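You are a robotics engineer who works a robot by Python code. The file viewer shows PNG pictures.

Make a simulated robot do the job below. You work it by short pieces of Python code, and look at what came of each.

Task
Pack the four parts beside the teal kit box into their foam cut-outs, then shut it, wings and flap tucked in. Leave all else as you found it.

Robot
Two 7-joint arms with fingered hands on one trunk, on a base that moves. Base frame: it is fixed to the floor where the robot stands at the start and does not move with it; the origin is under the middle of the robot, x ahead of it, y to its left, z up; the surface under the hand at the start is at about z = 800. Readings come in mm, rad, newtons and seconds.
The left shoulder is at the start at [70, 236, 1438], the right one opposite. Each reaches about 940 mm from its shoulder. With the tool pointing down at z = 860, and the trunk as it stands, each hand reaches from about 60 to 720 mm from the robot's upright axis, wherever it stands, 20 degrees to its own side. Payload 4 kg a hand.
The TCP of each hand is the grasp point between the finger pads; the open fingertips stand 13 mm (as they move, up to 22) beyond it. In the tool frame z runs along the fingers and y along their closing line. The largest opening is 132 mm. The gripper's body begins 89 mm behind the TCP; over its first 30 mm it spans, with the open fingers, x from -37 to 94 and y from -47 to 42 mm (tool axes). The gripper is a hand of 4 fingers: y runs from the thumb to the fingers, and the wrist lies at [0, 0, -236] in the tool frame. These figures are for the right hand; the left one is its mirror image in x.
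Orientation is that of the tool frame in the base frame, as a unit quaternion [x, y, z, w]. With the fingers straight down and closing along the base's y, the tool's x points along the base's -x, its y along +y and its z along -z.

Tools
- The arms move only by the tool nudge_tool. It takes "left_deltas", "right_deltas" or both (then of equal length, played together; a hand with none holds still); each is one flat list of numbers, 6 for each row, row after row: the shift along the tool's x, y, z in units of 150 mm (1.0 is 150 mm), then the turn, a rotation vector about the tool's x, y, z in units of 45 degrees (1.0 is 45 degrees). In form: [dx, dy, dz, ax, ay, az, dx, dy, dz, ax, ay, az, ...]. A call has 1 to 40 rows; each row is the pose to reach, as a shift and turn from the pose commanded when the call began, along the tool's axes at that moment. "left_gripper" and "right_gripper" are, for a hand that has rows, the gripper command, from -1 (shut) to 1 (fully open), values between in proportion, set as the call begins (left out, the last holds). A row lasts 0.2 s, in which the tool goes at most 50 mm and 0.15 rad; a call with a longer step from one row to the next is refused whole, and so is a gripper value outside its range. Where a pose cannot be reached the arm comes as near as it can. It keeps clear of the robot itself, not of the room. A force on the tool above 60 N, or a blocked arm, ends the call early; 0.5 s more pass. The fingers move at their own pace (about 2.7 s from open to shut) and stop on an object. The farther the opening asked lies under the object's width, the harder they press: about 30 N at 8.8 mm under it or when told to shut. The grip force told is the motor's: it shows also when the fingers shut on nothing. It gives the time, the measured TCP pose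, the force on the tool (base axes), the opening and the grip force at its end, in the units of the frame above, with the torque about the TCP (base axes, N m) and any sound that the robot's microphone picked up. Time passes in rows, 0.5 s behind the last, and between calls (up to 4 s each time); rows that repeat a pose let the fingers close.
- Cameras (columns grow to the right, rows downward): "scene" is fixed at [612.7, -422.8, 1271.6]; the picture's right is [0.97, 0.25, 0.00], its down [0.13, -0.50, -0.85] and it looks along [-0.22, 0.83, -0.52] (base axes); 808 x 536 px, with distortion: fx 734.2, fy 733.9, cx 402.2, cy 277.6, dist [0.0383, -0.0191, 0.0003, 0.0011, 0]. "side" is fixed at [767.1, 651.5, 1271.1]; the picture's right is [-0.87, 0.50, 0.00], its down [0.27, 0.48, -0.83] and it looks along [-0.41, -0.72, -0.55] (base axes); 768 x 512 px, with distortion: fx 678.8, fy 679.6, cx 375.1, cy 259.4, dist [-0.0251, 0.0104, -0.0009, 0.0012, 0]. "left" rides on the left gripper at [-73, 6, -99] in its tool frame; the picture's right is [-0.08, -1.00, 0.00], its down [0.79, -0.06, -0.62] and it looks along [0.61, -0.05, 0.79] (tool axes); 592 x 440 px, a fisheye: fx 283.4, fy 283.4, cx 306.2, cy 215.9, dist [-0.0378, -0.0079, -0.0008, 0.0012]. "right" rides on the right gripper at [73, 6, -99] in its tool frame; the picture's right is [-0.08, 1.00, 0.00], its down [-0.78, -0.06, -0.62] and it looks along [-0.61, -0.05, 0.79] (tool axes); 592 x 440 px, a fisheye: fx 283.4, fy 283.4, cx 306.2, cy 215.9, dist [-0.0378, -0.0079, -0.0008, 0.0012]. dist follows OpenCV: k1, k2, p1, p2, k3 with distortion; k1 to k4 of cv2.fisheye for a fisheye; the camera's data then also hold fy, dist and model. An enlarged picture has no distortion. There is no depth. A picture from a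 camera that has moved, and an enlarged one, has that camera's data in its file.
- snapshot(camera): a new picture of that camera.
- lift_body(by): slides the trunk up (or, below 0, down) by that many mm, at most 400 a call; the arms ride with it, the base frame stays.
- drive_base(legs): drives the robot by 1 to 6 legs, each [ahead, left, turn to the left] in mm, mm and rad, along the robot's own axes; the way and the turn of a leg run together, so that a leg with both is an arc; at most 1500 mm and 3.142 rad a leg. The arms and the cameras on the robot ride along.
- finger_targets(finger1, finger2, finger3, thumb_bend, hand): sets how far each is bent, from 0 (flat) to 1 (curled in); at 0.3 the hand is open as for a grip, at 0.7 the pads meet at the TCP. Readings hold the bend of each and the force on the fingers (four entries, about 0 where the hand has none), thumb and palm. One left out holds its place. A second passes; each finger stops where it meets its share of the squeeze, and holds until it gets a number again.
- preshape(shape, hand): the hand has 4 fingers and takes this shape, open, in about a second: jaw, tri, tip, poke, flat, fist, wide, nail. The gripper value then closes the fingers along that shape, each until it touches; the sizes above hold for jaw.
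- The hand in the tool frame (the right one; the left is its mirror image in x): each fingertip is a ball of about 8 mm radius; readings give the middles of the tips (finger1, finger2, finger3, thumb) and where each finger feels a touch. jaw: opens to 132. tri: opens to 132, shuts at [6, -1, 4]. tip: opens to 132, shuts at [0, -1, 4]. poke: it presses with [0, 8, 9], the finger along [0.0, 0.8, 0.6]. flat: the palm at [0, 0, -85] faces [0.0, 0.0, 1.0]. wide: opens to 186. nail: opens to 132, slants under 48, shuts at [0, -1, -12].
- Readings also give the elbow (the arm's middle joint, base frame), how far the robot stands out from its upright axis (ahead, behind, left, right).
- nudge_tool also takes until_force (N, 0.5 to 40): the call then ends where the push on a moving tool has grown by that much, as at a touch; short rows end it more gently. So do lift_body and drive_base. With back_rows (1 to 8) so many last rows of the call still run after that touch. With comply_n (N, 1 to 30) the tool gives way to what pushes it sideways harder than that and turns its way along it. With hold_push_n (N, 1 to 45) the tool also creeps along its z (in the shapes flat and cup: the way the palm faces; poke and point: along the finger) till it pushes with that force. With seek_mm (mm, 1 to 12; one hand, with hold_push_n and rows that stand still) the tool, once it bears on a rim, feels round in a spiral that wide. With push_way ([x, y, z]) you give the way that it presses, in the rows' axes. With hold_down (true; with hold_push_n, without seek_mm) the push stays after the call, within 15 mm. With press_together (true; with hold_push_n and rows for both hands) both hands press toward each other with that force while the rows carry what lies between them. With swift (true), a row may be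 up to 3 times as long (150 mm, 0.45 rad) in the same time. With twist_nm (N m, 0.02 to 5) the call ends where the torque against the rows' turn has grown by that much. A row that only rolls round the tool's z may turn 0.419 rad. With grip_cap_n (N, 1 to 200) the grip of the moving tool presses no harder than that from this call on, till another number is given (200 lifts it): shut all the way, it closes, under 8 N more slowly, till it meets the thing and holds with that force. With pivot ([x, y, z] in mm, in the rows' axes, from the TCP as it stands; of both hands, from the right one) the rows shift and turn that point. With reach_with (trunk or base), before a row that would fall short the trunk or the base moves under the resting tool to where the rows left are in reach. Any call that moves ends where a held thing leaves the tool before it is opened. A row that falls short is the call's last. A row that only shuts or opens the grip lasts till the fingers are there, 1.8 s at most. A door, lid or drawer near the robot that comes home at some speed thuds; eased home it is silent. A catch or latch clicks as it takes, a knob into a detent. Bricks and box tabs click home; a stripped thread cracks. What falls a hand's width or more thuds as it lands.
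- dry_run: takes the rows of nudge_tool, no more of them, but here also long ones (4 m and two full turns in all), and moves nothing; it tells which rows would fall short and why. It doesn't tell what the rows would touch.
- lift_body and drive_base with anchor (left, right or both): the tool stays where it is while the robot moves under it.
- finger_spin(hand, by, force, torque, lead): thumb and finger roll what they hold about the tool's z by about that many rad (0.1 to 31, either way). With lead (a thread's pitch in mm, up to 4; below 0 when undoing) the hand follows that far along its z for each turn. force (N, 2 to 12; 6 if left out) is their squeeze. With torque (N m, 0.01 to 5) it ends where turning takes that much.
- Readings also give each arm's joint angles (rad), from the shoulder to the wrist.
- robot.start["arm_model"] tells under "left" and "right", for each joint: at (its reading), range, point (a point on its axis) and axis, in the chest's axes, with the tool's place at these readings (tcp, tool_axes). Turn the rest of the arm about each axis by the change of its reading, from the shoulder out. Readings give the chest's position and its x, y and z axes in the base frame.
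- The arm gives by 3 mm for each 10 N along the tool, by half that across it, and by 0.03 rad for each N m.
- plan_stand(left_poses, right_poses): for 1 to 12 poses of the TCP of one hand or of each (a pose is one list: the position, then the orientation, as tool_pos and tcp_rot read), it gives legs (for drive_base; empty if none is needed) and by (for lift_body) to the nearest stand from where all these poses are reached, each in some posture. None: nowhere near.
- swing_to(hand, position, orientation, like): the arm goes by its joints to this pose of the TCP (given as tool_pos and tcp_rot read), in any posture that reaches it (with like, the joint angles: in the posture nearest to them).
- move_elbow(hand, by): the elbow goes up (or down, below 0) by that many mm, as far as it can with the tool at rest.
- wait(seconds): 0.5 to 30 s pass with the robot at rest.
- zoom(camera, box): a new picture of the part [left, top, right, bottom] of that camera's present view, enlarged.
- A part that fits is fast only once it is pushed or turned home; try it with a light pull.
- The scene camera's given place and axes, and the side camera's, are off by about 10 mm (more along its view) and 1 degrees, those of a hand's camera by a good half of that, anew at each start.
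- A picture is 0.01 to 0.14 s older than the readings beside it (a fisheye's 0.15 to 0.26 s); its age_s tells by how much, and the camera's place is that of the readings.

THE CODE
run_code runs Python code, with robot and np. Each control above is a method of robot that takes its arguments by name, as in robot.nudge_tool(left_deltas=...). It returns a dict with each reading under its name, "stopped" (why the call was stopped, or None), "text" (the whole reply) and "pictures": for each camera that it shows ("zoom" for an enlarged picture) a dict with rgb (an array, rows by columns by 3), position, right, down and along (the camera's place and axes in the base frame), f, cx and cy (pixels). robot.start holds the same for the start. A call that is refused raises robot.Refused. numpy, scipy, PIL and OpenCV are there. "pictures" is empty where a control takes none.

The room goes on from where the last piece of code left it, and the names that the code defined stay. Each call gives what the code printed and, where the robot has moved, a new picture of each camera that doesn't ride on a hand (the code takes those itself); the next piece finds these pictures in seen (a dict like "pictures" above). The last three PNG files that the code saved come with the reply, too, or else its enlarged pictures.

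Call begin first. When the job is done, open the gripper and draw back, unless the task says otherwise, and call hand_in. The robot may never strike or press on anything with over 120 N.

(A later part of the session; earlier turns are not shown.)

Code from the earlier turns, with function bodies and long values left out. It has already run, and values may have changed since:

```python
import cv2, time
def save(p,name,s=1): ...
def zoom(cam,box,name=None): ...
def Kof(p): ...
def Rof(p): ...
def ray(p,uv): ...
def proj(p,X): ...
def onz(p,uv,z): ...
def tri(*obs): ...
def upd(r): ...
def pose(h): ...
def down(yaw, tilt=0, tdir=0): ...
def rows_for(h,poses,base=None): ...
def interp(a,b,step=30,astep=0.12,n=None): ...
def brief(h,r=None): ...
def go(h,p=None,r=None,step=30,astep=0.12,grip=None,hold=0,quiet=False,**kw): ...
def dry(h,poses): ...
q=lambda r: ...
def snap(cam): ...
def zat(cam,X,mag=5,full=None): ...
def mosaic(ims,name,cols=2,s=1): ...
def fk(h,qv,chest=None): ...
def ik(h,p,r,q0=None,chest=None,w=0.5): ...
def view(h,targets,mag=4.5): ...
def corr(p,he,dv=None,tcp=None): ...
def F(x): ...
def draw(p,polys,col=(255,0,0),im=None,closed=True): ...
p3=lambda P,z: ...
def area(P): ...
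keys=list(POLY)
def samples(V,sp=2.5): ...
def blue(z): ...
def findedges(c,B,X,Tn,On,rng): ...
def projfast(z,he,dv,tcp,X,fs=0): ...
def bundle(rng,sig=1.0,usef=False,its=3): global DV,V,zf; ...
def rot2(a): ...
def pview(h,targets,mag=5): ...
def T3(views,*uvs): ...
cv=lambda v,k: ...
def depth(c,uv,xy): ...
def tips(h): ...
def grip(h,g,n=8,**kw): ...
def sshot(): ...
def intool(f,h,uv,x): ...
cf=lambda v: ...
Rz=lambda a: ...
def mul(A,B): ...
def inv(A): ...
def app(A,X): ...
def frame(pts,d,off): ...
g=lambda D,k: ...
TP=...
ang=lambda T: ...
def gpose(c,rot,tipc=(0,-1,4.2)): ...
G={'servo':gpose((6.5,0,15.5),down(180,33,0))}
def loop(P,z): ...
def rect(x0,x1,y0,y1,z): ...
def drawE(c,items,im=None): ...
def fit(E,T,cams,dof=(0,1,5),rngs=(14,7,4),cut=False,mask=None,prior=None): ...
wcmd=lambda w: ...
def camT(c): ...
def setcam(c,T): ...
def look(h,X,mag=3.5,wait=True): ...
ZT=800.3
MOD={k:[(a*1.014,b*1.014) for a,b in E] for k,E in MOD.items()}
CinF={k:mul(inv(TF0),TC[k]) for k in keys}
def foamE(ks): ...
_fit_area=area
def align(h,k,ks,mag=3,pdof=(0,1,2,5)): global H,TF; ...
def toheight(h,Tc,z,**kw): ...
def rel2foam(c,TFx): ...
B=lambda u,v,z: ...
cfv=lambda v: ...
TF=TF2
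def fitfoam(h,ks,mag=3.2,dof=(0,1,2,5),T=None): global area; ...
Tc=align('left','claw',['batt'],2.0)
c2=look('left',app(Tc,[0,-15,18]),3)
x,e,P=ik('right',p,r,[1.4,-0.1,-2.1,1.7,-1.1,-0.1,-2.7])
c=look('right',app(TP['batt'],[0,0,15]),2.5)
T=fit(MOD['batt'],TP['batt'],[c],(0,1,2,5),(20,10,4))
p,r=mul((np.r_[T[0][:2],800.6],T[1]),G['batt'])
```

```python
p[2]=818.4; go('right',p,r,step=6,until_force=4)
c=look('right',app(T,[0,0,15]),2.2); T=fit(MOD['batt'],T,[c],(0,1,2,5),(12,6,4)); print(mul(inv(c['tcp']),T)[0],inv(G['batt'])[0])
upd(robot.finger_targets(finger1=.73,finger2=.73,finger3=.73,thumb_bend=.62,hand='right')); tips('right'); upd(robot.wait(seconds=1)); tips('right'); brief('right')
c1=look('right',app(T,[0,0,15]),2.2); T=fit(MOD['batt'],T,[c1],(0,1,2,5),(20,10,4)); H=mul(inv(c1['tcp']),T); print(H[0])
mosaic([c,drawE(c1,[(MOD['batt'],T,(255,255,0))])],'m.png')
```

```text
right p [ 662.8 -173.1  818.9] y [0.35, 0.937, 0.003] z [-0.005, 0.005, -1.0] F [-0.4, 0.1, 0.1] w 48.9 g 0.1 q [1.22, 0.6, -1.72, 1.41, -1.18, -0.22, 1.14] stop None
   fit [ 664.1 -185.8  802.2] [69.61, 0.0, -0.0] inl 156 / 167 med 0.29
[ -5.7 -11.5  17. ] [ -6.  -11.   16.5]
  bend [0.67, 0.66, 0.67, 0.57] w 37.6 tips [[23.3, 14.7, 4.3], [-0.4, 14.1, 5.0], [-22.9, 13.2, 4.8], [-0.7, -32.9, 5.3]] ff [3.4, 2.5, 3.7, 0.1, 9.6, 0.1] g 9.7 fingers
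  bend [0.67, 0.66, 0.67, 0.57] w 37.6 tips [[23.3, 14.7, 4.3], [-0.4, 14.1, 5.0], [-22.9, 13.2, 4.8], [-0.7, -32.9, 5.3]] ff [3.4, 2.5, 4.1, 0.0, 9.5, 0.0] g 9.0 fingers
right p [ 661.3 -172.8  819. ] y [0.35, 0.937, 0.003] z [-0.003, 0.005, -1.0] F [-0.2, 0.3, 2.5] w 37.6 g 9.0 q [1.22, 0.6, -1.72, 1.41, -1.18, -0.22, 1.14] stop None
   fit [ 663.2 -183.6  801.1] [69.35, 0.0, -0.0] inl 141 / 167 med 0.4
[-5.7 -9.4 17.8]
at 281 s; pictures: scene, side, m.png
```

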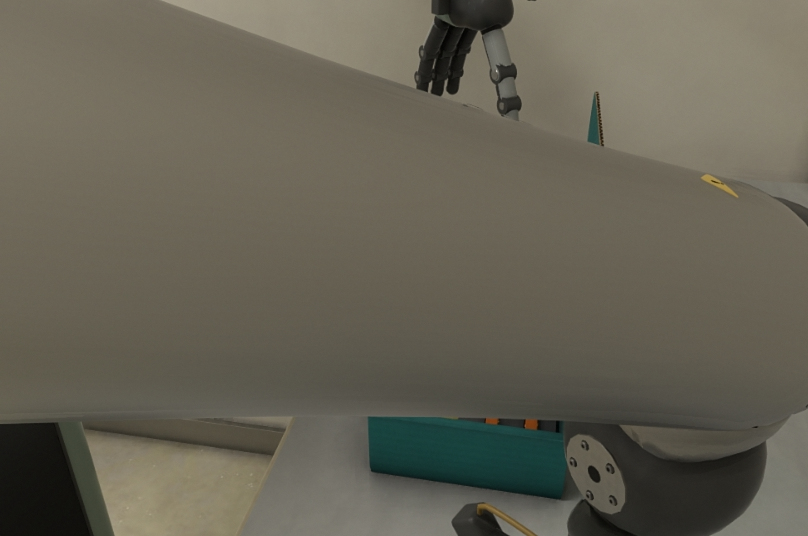

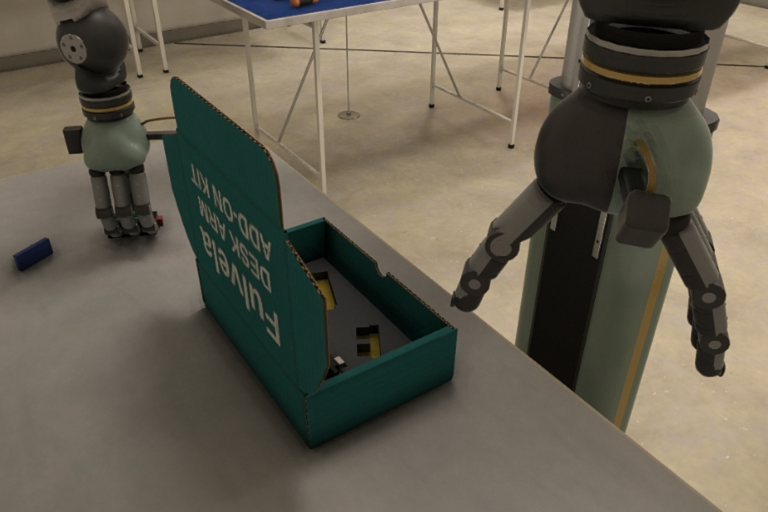

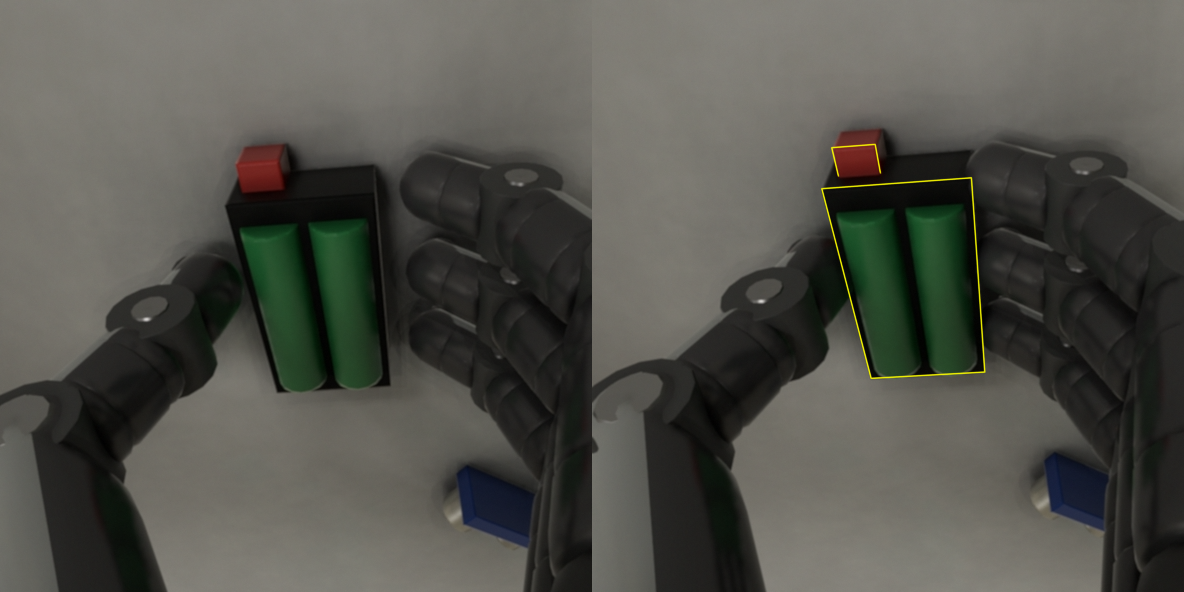

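```python
go('right',pose('right')[0]+[0,0,30],step=8)
c2=look('right',app(T,[0,0,45]),2.2); T2=fit(MOD['batt'],mul(c2['tcp'],H),[c2],range(6),(14,8,4)); tips('right')
H6=mul(inv(c2['tcp']),T2); assert np.linalg.norm(H6[0]-H[0])<3 and (H6[1]*H[1].inv()).magnitude()<.08
H=H6
Tc=mul(TF,CinF['batt']); p,r=mul(Tc,inv(H)); print(p)
go('right',(640,-190,930),quiet=True)
go('right',(520,-150,940),down(70),step=25,quiet=True)
go('right',(500,-120,940),down(160),step=25,quiet=True)
go('right',(490,-80,940),r,step=25,quiet=True)
go('right',(500,p[1],935),r,step=25,quiet=True)
go('right',p+[0,0,70],r,step=15)
Tc=align('right','batt',['sens','batt'],2.2)
```

```text
right p [ 663.4 -173.6  849. ] y [0.35, 0.937, 0.005] z [-0.003, 0.007, -1.0] F [-0.4, -0.6, -0.8] w 37.6 g 9.6 q [1.26, 0.63, -1.69, 1.48, -1.24, -0.22, 1.18] stop None
   fit [ 665.4 -184.4  830.6] [69.32, 0.42, 0.62] inl 136 / 167 med 0.35
  bend [0.67, 0.67, 0.67, 0.57] w 37.6 tips [[23.3, 14.7, 4.3], [-0.4, 14.1, 5.0], [-22.9, 13.2, 4.8], [-0.7, -32.9, 5.3]] ff [3.3, 2.4, 3.5, 0.0, 9.3, 0.0] g 9.1 fingers
[534.2  89.6 827.8]
right p [534.9  90.6 898.4] y [0.959, -0.283, -0.011] z [-0.011, 0.002, -1.0] F [-0.5, 1.3, -0.8] w 37.2 g 8.4 q [1.55, -0.0, -2.03, 1.69, -1.11, -0.07, -2.74] stop None
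   fit [524.8  87.4 880.3] [-14.58, 0.32, 0.23] inl 106 / 167 med 0.91
   fit [550.4 140.9 823.6] [3.79, 0.0, -0.0] inl 250 / 590 med 0.32
part in cut-out frame [2.21, 1.47, 67.97] [2.12, 0.38, 0.13] (foam top at 11.3)  H [-6.1 -8.5 18.2]
at 298 s; pictures: scene, side, m.png
```

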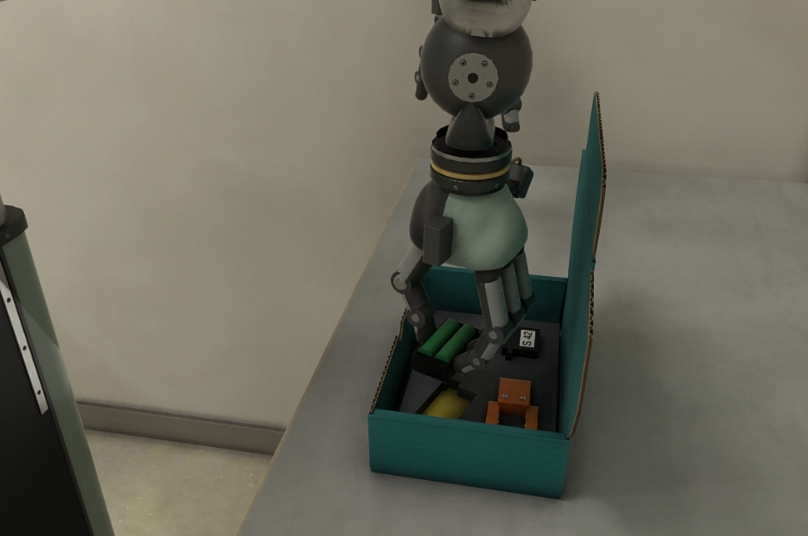

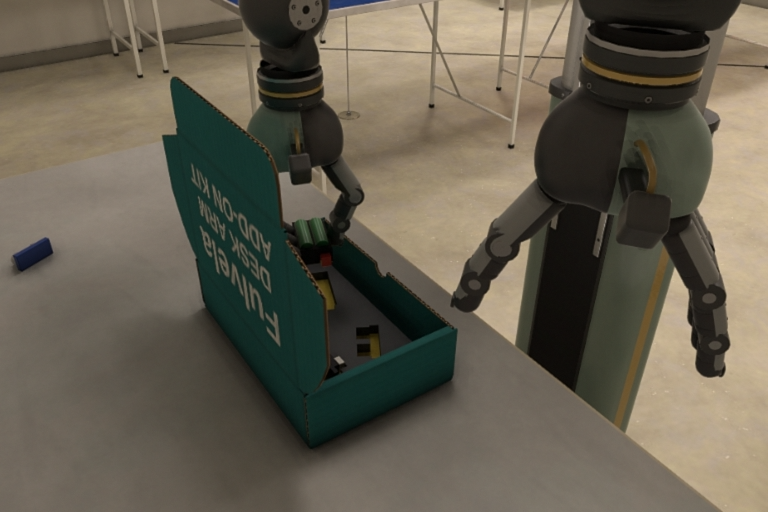

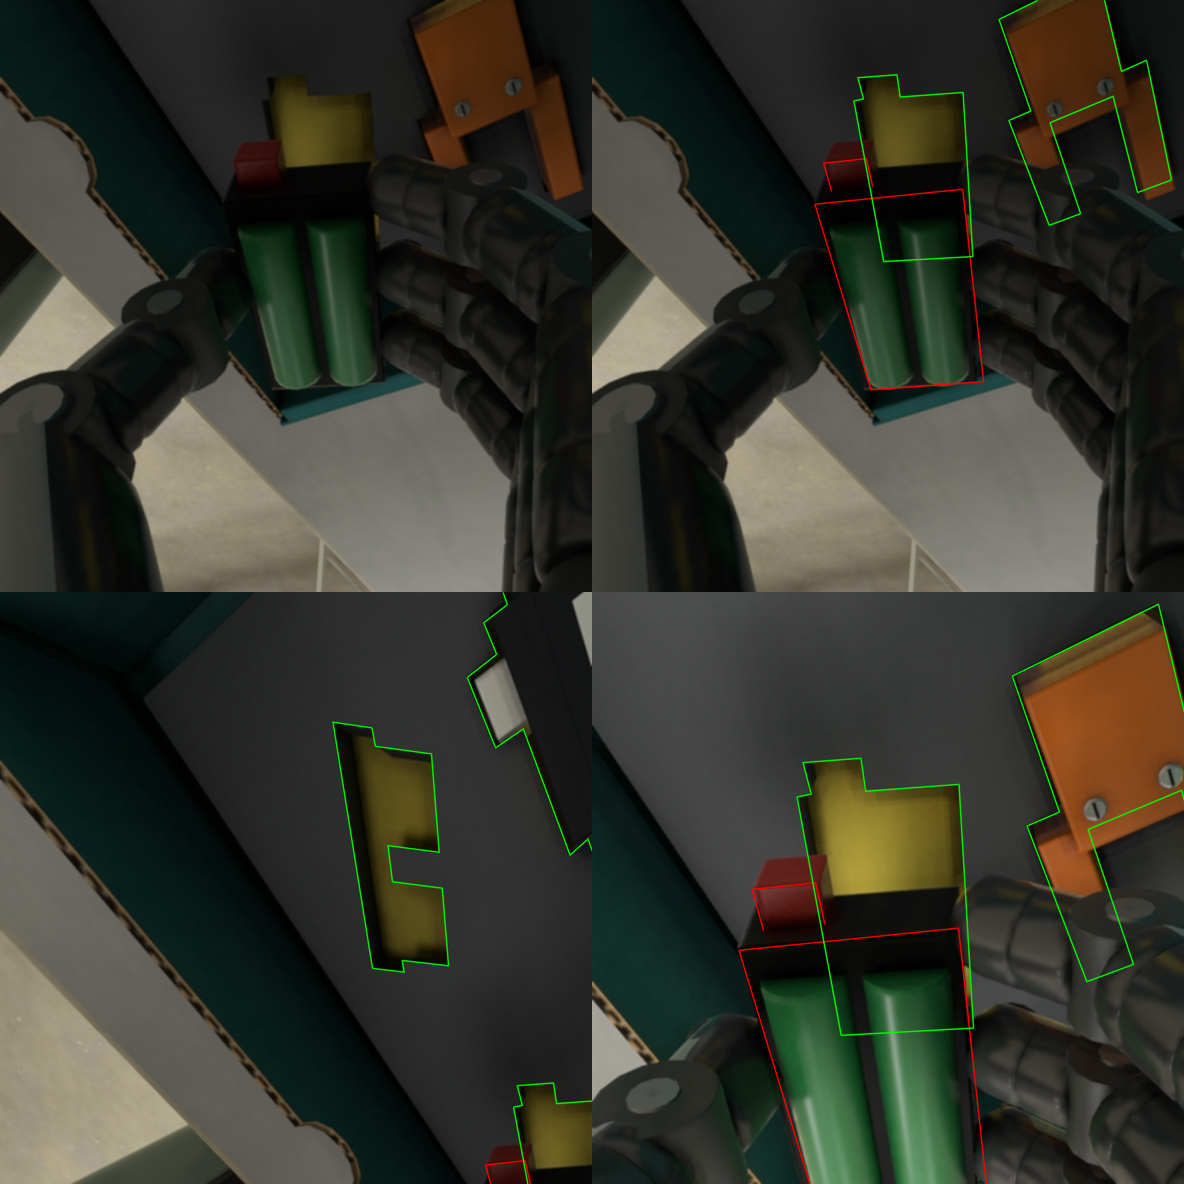

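```python
H=H6
def gam(im,g=0.6): return (255*(im/255.)**g).astype(np.uint8)
def align2(h,k,ks,mag=2.5):
    global TF
    upd(robot.wait(seconds=0.5))
    c=look(h,app(mul(pose(h),H),[0,0,15]),mag,wait=False); T=mul(c['tcp'],H)
    TF,cams=fitfoam(h,ks); Tc=mul(TF,CinF[k]); rel=mul(inv(Tc),T)
    print('part in cut-out frame',rel[0].round(2).tolist(),np.round(rel[1].as_euler('zyx',degrees=True),2).tolist())
    it=[(MOD[k],T,(255,0,0)),(foamE(keys),TF,(0,255,0))]
    mosaic([gam(c['rgb']),drawE(c,it,gam(c['rgb']))]+[drawE(x,it,gam(x['rgb'])) for x in cams[:2]],'m.png'); return Tc
toheight('right',Tc,26,step=8,until_force=3)
Tc=align2('right','batt',['sens','batt'])
toheight('right',Tc,16,step=4,until_force=2.5)
Tc=align2('right','batt',['sens','batt'])
```

```text
right p [533.2  89.  854.8] y [0.958, -0.287, -0.002] z [-0.004, -0.005, -1.0] F [0.2, -0.5, -1.7] w 37.2 g 9.3 q [1.48, -0.03, -2.09, 1.62, -1.06, -0.12, -2.78] stop None
   fit [549.9 140.9 821.2] [3.0, 0.0, -0.0] inl 189 / 590 med 0.71
part in cut-out frame [1.59, -0.28, 26.86] [0.65, -0.13, 0.05]
right p [531.8  90.4 844.8] y [0.954, -0.299, -0.004] z [-0.005, -0.004, -1.0] F [0.7, 1.1, -0.3] w 37.2 g 9.2 q [1.45, -0.04, -2.1, 1.6, -1.05, -0.13, -2.78] stop None
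   fit [549.1 141.7 820.9] [2.07, 0.0, -0.0] inl 129 / 590 med 1.12
part in cut-out frame [1.58, 0.03, 17.18] [0.84, -0.07, -0.04]
at 302 s; pictures: scene, side, m.png
```

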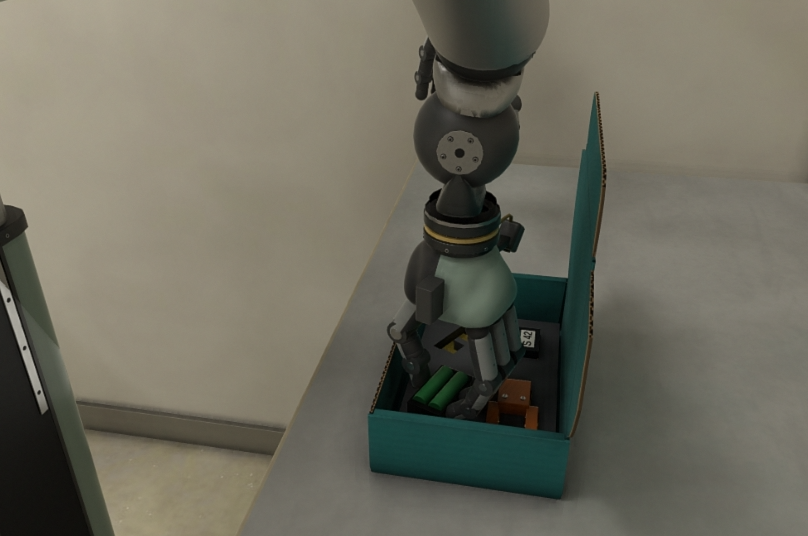

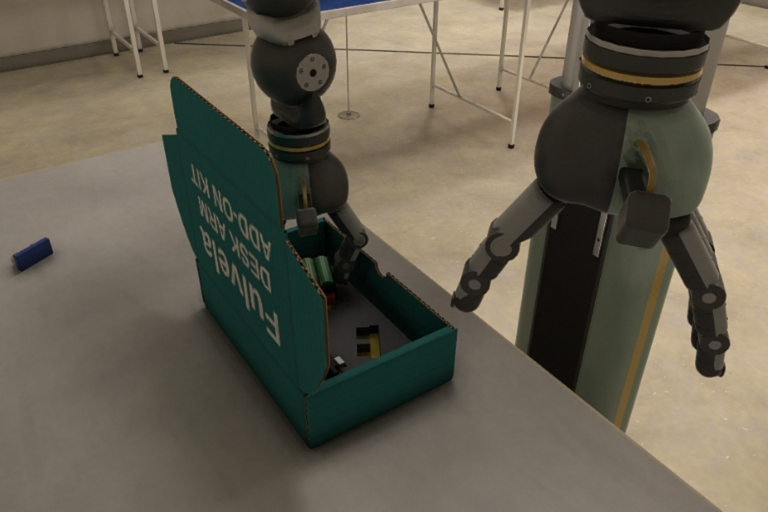

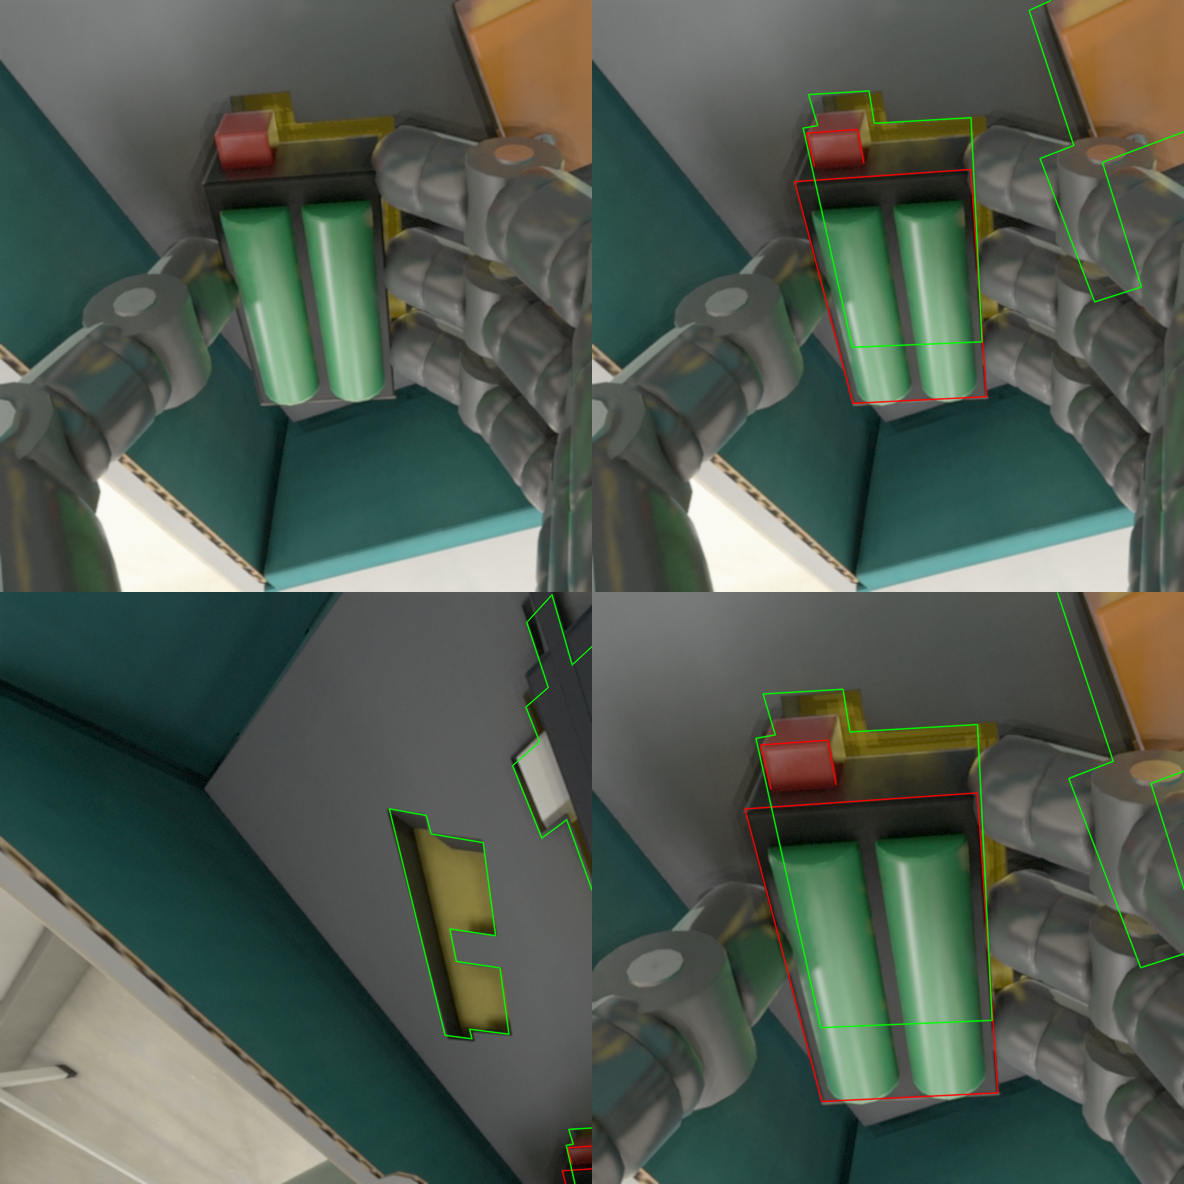

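```python
BB={'batt':[(-17,17,-31,31,0,21),(-14.2,-4.2,31,38,2,11)],'sens':[(-3.2,3.2,-24,24,0,21.3),(0,17.5,-21,21,0,19)]}
def occl(k,T):
    def m(c,W,u):
        ok=np.ones(len(u),bool)
        for b in BB[k]:
            Pb=np.array([(x,y,z) for x in b[:2] for y in b[2:4] for z in b[4:]]); hull=cv2.convexHull(proj(c,app(T,Pb)).astype(np.float32))
            ok&=np.array([cv2.pointPolygonTest(hull,(float(a),float(b_)),True)<-7 for a,b_ in u])
        return ok
    return m
def align2(h,k,ks,mag=2.5,dof=(0,1,2,5)):
    global TF,area
    upd(robot.wait(seconds=0.5))
    c=look(h,app(mul(pose(h),H),[0,0,15]),mag,wait=False); T=mul(c['tcp'],H)
    cams=[look(h,app(mul(TFref,CinF[j]),[0,0,11]),3,wait=False) for j in ks]; E=foamE(ks); area=lambda P:1.0
    try: TF=fit(E,TFref,cams,dof,(14,8,4),cut=True,mask=occl(k,T))
    finally: area=_fit_area
    Tc=mul(TF,CinF[k]); rel=mul(inv(Tc),T)
    print('part in cut-out frame',rel[0].round(2).tolist(),np.round(rel[1].as_euler('zyx',degrees=True),2).tolist())
    it=[(MOD[k],T,(255,0,0)),(foamE(keys),TF,(0,255,0))]
    mosaic([gam(c['rgb']),drawE(c,it,gam(c['rgb']))]+[drawE(x,it,gam(x['rgb'])) for x in cams[:2]],'m.png'); return Tc
TFref=(np.array([551,141,821.8]),Rz(3.8))
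Tc=align2('right','batt',['sens','batt'])
assert abs(ang(TF)-3.8)<.6
toheight('right',Tc,15,step=3,until_force=2.5)
Tc=align2('right','batt',['sens','batt'])
```

```text
fit [551.4 141.8 822.9] [3.54, 0.0, -0.0] inl 172 / 590 med 0.31
part in cut-out frame [-2.07, -0.57, 15.22] [-0.62, -0.07, -0.04]
right p [532.7  89.1 844.7] y [0.957, -0.29, -0.005] z [-0.006, -0.005, -1.0] F [0.1, 0.3, -0.6] w 37.2 g 8.5 q [1.46, -0.04, -2.1, 1.59, -1.05, -0.12, -2.79] stop None
   fit [550.3 140.3 822.7] [3.55, 0.0, -0.0] inl 174 / 590 med 0.3
part in cut-out frame [0.01, 0.3, 15.29] [-0.07, -0.09, -0.2]
at 303 s; pictures: scene, side, m.png
```

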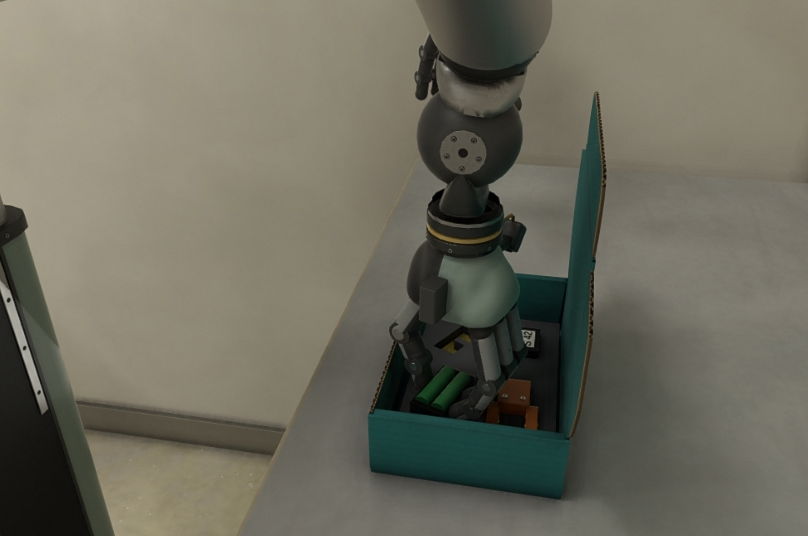

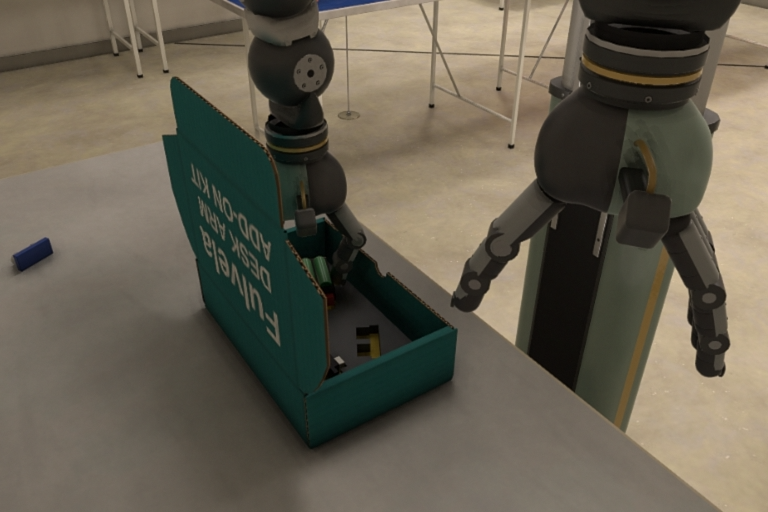

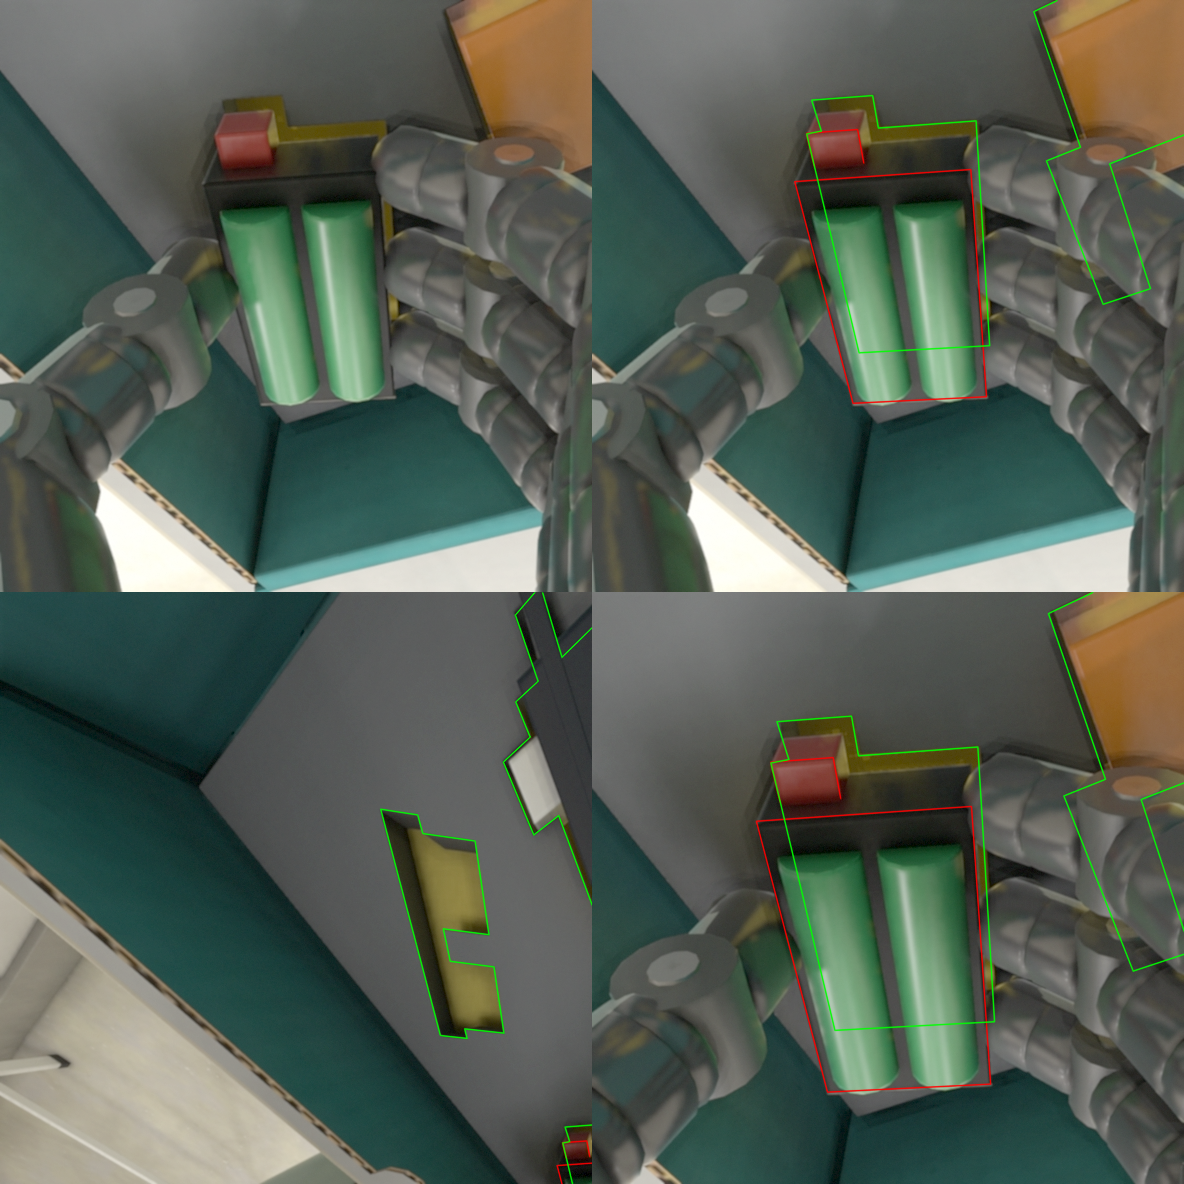

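```python
toheight('right',Tc,7,step=1,until_force=2.5); tips('right')
Tc=align2('right','batt',['sens','batt'])
```

```text
right p [534.8  87.8 838.9] y [0.958, -0.287, -0.01] z [-0.01, 0.0, -1.0] F [-0.1, -0.5, -0.5] w 37.2 g 9.0 q [1.44, -0.04, -2.11, 1.57, -1.03, -0.12, -2.8] stop stopped in row 9 (right hand): the force on the tool changed by as much as was asked; the commanded pose now lies on the row's line, as far along as the tool got
  bend [0.67, 0.67, 0.67, 0.57] w 37.2 tips [[23.3, 14.7, 4.3], [-0.4, 14.1, 5.0], [-22.9, 13.2, 4.8], [-0.7, -32.9, 5.3]] ff [3.2, 2.4, 3.3, 0.0, 9.2, 0.0] g 9.0 fingers
   fit [551.8 139.6 823.8] [3.84, 0.0, -0.0] inl 135 / 590 med 0.25
part in cut-out frame [0.19, -0.12, 8.36] [-0.2, 0.28, 0.07]
at 306 s; pictures: scene, side, m.png
```

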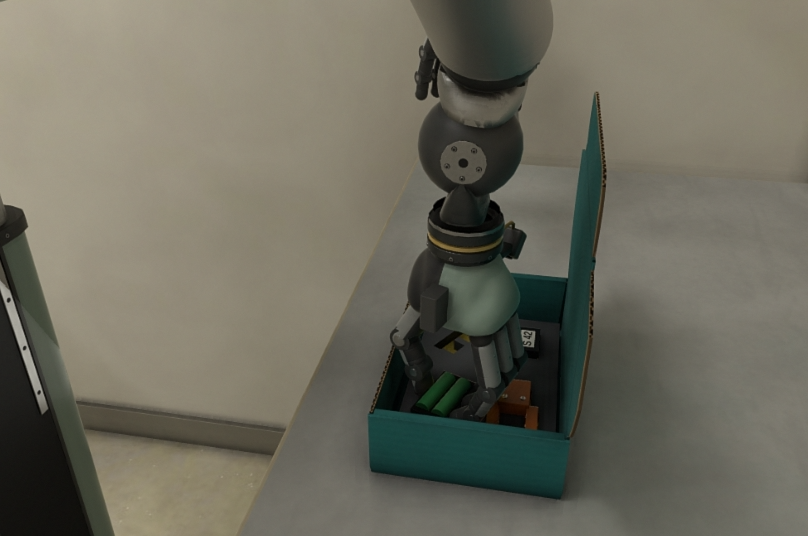

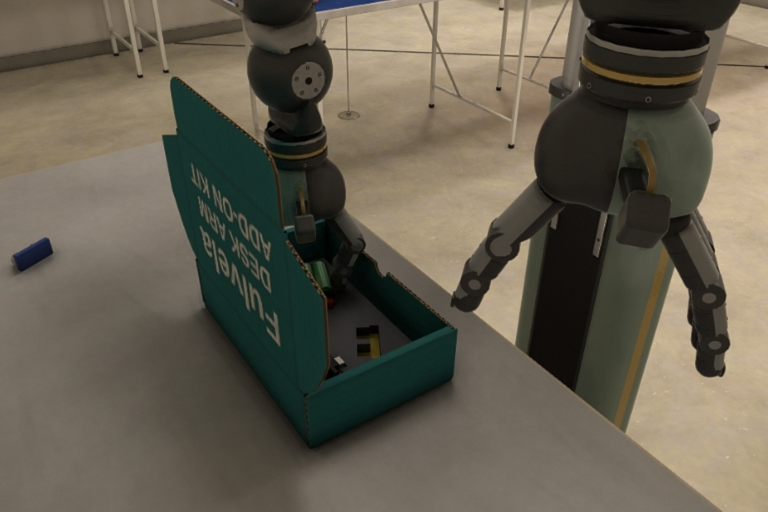

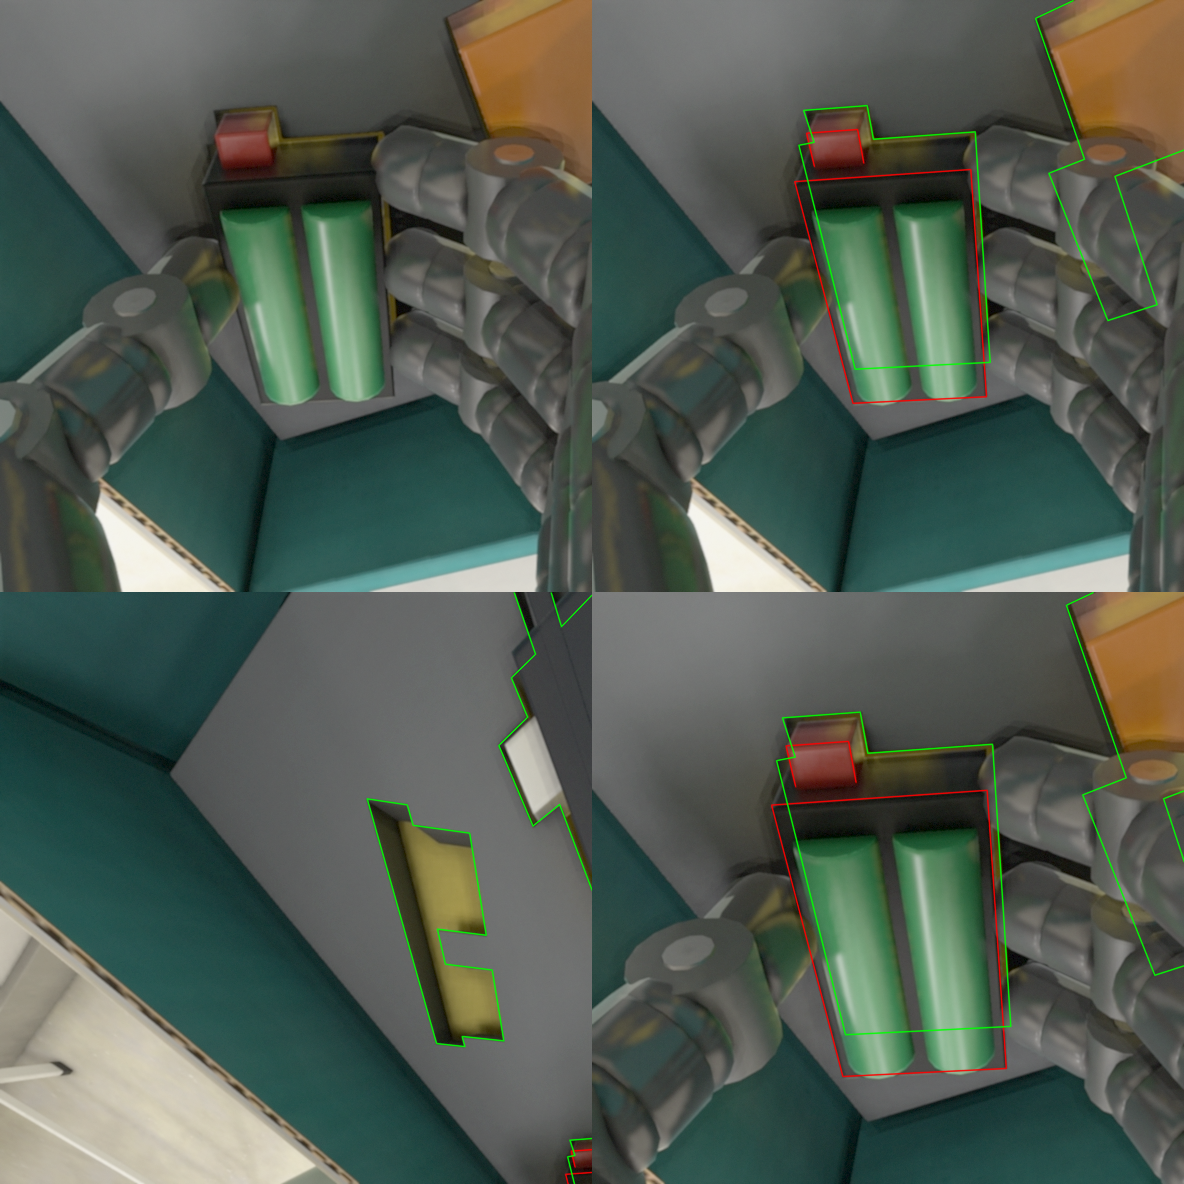

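```python
upd(robot.finger_targets(finger1=.645,finger2=.645,finger3=.645,thumb_bend=.545,hand='right')); tips('right'); brief('right')
upd(robot.wait(seconds=1)); tips('right')
c=look('right',app(Tc,[0,0,15]),2.5)
go('right',pose('right')[0]+[0,0,25],step=5,until_force=4)
go('right',pose('right')[0]+[-10,0,60],step=15,quiet=True)
c2=look('right',app(Tc,[0,0,15]),3)
mosaic([drawE(c,[(MOD['batt'],Tc,(255,0,0))],gam(c['rgb'])),drawE(c2,[(MOD['batt'],Tc,(255,0,0))],gam(c2['rgb']))],'m.png')
go('right',(490,-80,950),step=30,quiet=True)
zoom('scene',[400,300,590,440],'a.png')
```

```text
bend [0.65, 0.64, 0.64, 0.55] w 43.6 tips [[22.6, 16.9, 5.0], [-0.4, 17.5, 4.7], [-23.3, 17.4, 5.5], [0.6, -36.9, 4.0]] ff [0.0, 0.0, 0.1, 0.0, 0.0, 0.1] g 0.0 fingers
right p [534.8  87.8 839. ] y [0.958, -0.287, -0.007] z [-0.007, -0.0, -1.0] F [-0.2, 0.1, 0.1] w 43.6 g 0.0 q [1.44, -0.04, -2.11, 1.57, -1.03, -0.12, -2.8] stop None
  bend [0.64, 0.64, 0.64, 0.54] w 43.6 tips [[23.1, 18.0, 6.2], [-0.2, 17.7, 4.6], [-23.4, 18.0, 6.3], [0.0, -35.3, 3.9]] ff [0.2, 0.0, 0.1, 0.0, 0.1, 0.0] g 0.3 fingers
right p [532.9  89.6 863.3] y [0.958, -0.287, -0.007] z [-0.007, -0.0, -1.0] F [0.1, -0.5, 0.0] w 43.7 g 0.1 q [1.49, -0.02, -2.08, 1.63, -1.07, -0.1, -2.77] stop None
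at 314 s; pictures: scene, side, m.png, a.png
```

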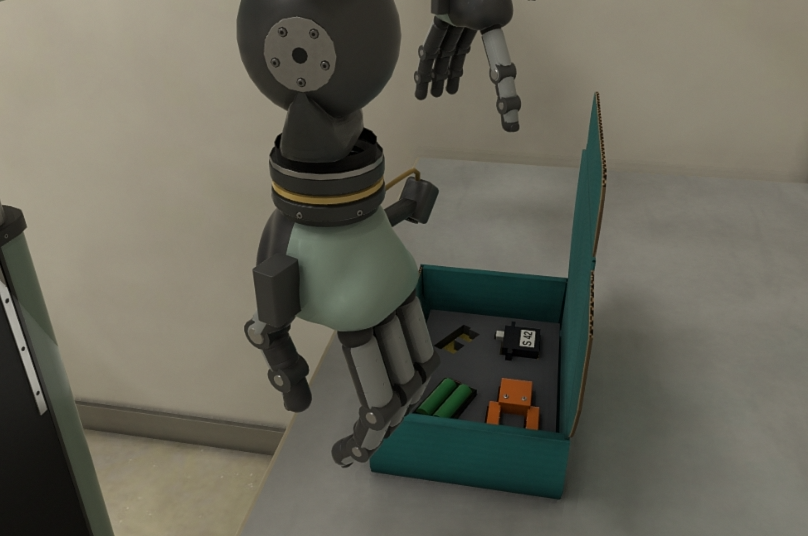

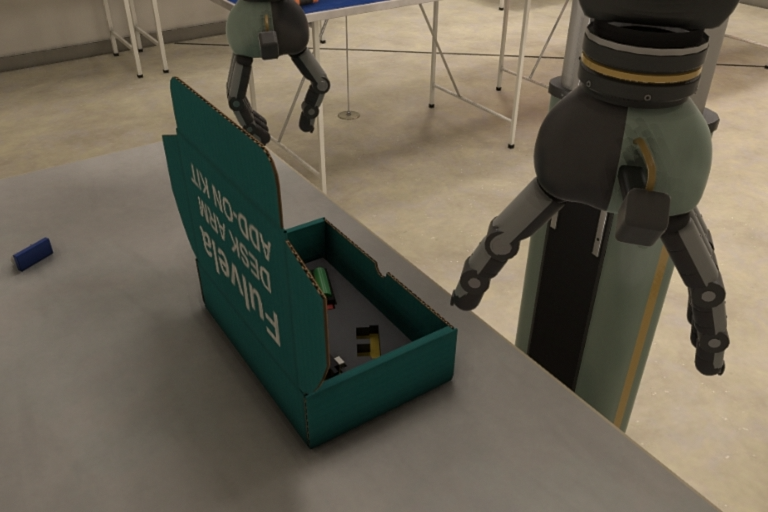

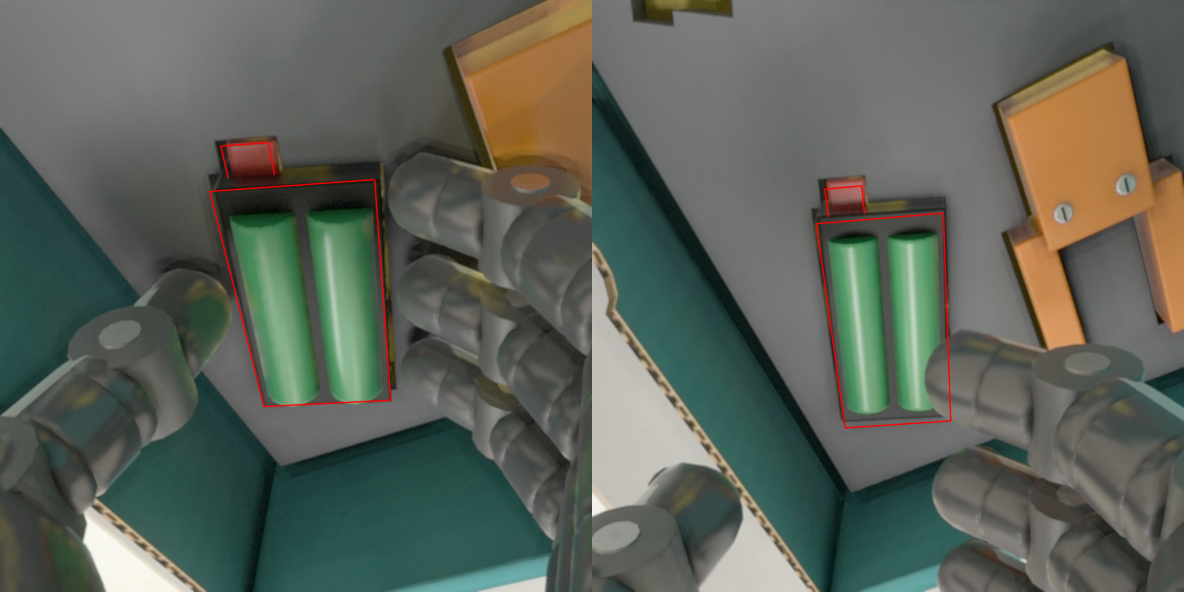

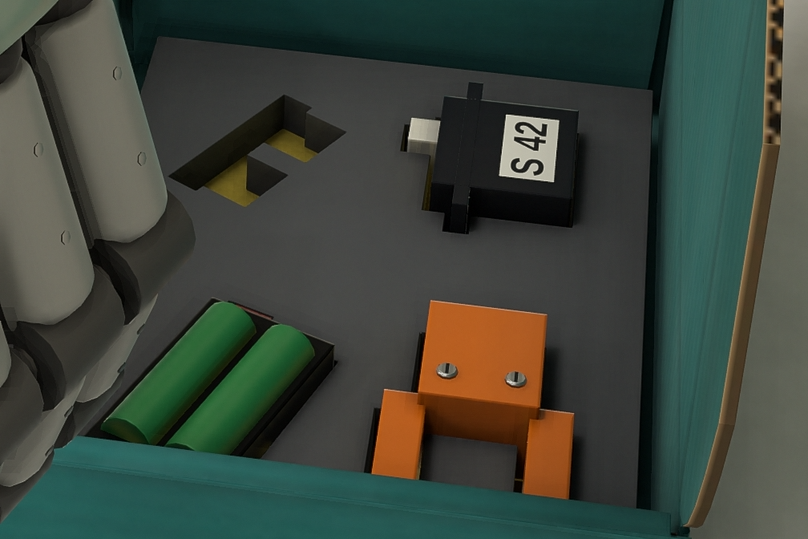

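```python
TP['sens']=(np.r_[TP['sens'][0][:2],801],TP['sens'][1])
go('right',(600,-200,940),down(190),quiet=True)
go('right',(770,-215,880),down(120),quiet=True)
ca=look('right',app(TP['sens'],[5,0,10]),3.5)
go('right',(790,-250,850),down(120),quiet=False)
cb=look('right',app(TP['sens'],[5,0,10]),4)
MOD['sens']=rect(-3.2,3.2,-23.9,23.9,21.3)
T=fit(MOD['sens'],TP['sens'],[ca],(0,1,5),(20,10,4)); T2=fit(MOD['sens'],TP['sens'],[cb],(0,1,5),(20,10,4))
circ=lambda x,y,z,r_:[(np.array([x,y+r_*np.cos(a),z+r_*np.sin(a)]),np.array([x,y+r_*np.cos(a+np.pi/8),z+r_*np.sin(a+np.pi/8)])) for a in np.arange(16)*np.pi/8]
Ec=circ(17.3,13.1,9,7.8)+circ(17.3,-13.1,9,7.8)
mosaic([drawE(ca,[(MOD['sens']+Ec,T,(255,0,0))]),drawE(cb,[(MOD['sens']+Ec,T2,(255,0,0))])],'m.png')
```

```text
right p [ 792.  -250.5  847.8] y [-0.867, -0.498, -0.0] z [0.002, -0.004, -1.0] F [0.2, -0.6, 0.2] w 43.7 g 0.1 q [1.38, 0.35, -2.02, 0.7, -1.09, 0.25, -1.64] stop None
   fit [ 788.7 -167.9  801. ] [-58.58, 0.0, -0.0] inl 55 / 84 med 0.49
   fit [ 789.8 -166.8  801. ] [-58.43, 0.0, -0.0] inl 80 / 84 med 0.25
at 321 s; pictures: scene, side, m.png
```

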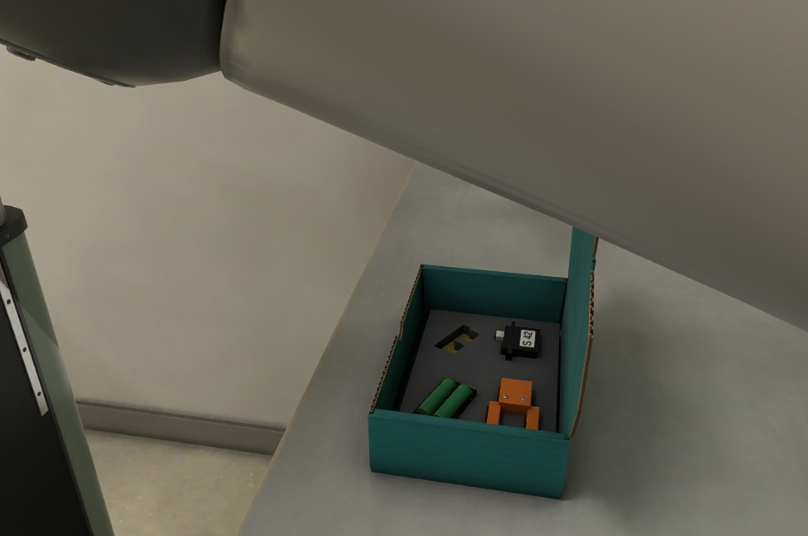

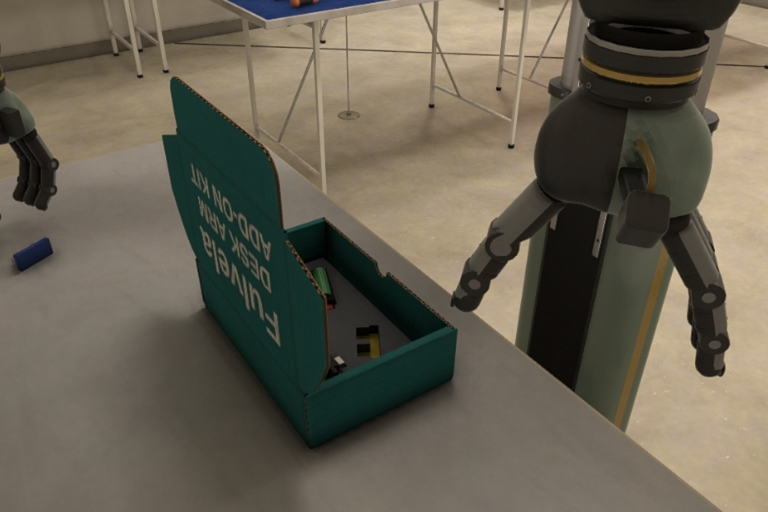

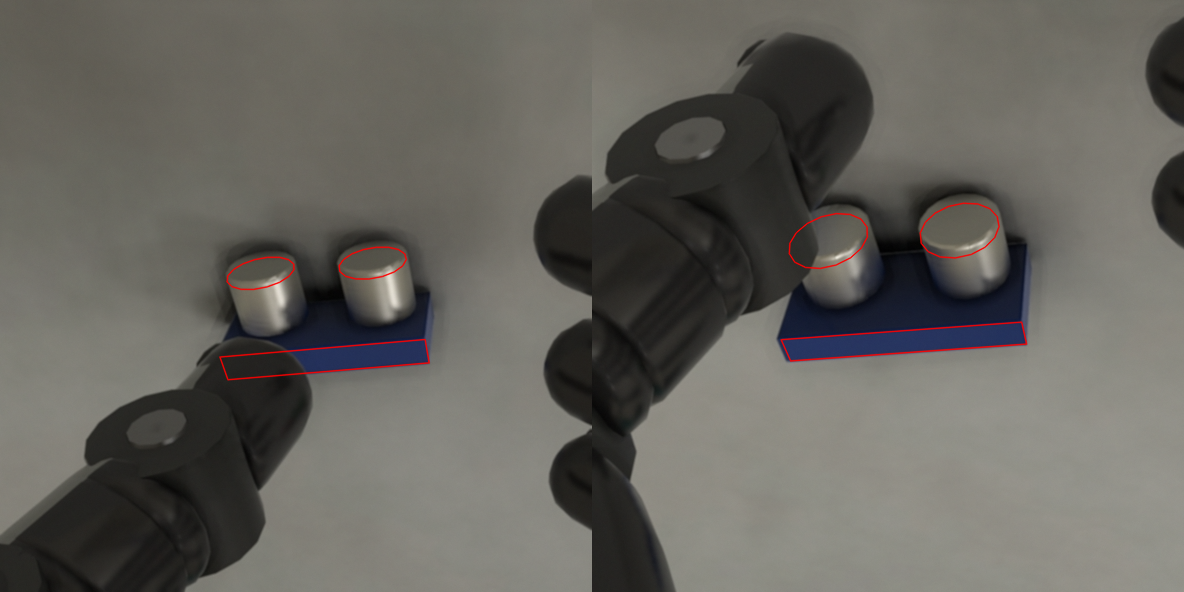

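```python
go('right',(770,-210,880),quiet=True)
upd(robot.preshape(shape='tip',hand='right'))
G['sens']=gpose((0,0,18),down(-90),(0,-1,4.5))
p,r=mul(T2,G['sens']); x,e,P=ik('right',p,r,[1.38,0.35,-2.02,0.7,-1.09,0.25,-2.8]); print(np.round(x,2).tolist(),e)
go('right',p+[0,0,50],down(170),grip=wcmd(22),quiet=True)
go('right',p+[0,0,30],r,hold=3); tips('right')
cc=look('right',app(T2,[5,0,15]),3.2)
T3_=fit(MOD['sens'],T2,[cc],(0,1,2,5),(20,10,4))
Tj=fit(MOD['sens'],T2,[cb,cc],(0,1,2,5),(20,10,6))
save(drawE(cc,[(MOD['sens'],T3_,(255,0,0))]),'m.png')
```

```text
[1.38, 0.15, -2.27, 0.66, -0.93, 0.41, -2.97] 0.0018211588128808113
right p [ 790.1 -168.8  855.5] y [0.522, -0.853, 0.001] z [-0.001, -0.002, -1.0] F [0.2, 0.3, 0.1] w 21.7 g 0.2 q [1.52, 0.2, -2.38, 0.88, -0.85, 0.44, -2.81] stop None
  bend [0.01, 0.63, 0.01, 0.63] w 21.7 tips [[22.8, 102.1, -11.9], [1.2, 18.7, 4.8], [-23.1, 101.8, -11.4], [0.7, -21.4, 3.7]] ff [0.0, 0.1, 0.0, 0.1, 0.0, 0.1] g 0.2 tip
   fit [ 794.5 -167.5  815.9] [-58.28, 0.0, -0.0] inl 68 / 84 med 0.26
   fit [ 790.4 -168.7  802.7] [-58.28, 0.0, -0.0] inl 133 / 168 med 0.29
at 328 s; pictures: scene, side, m.png
```

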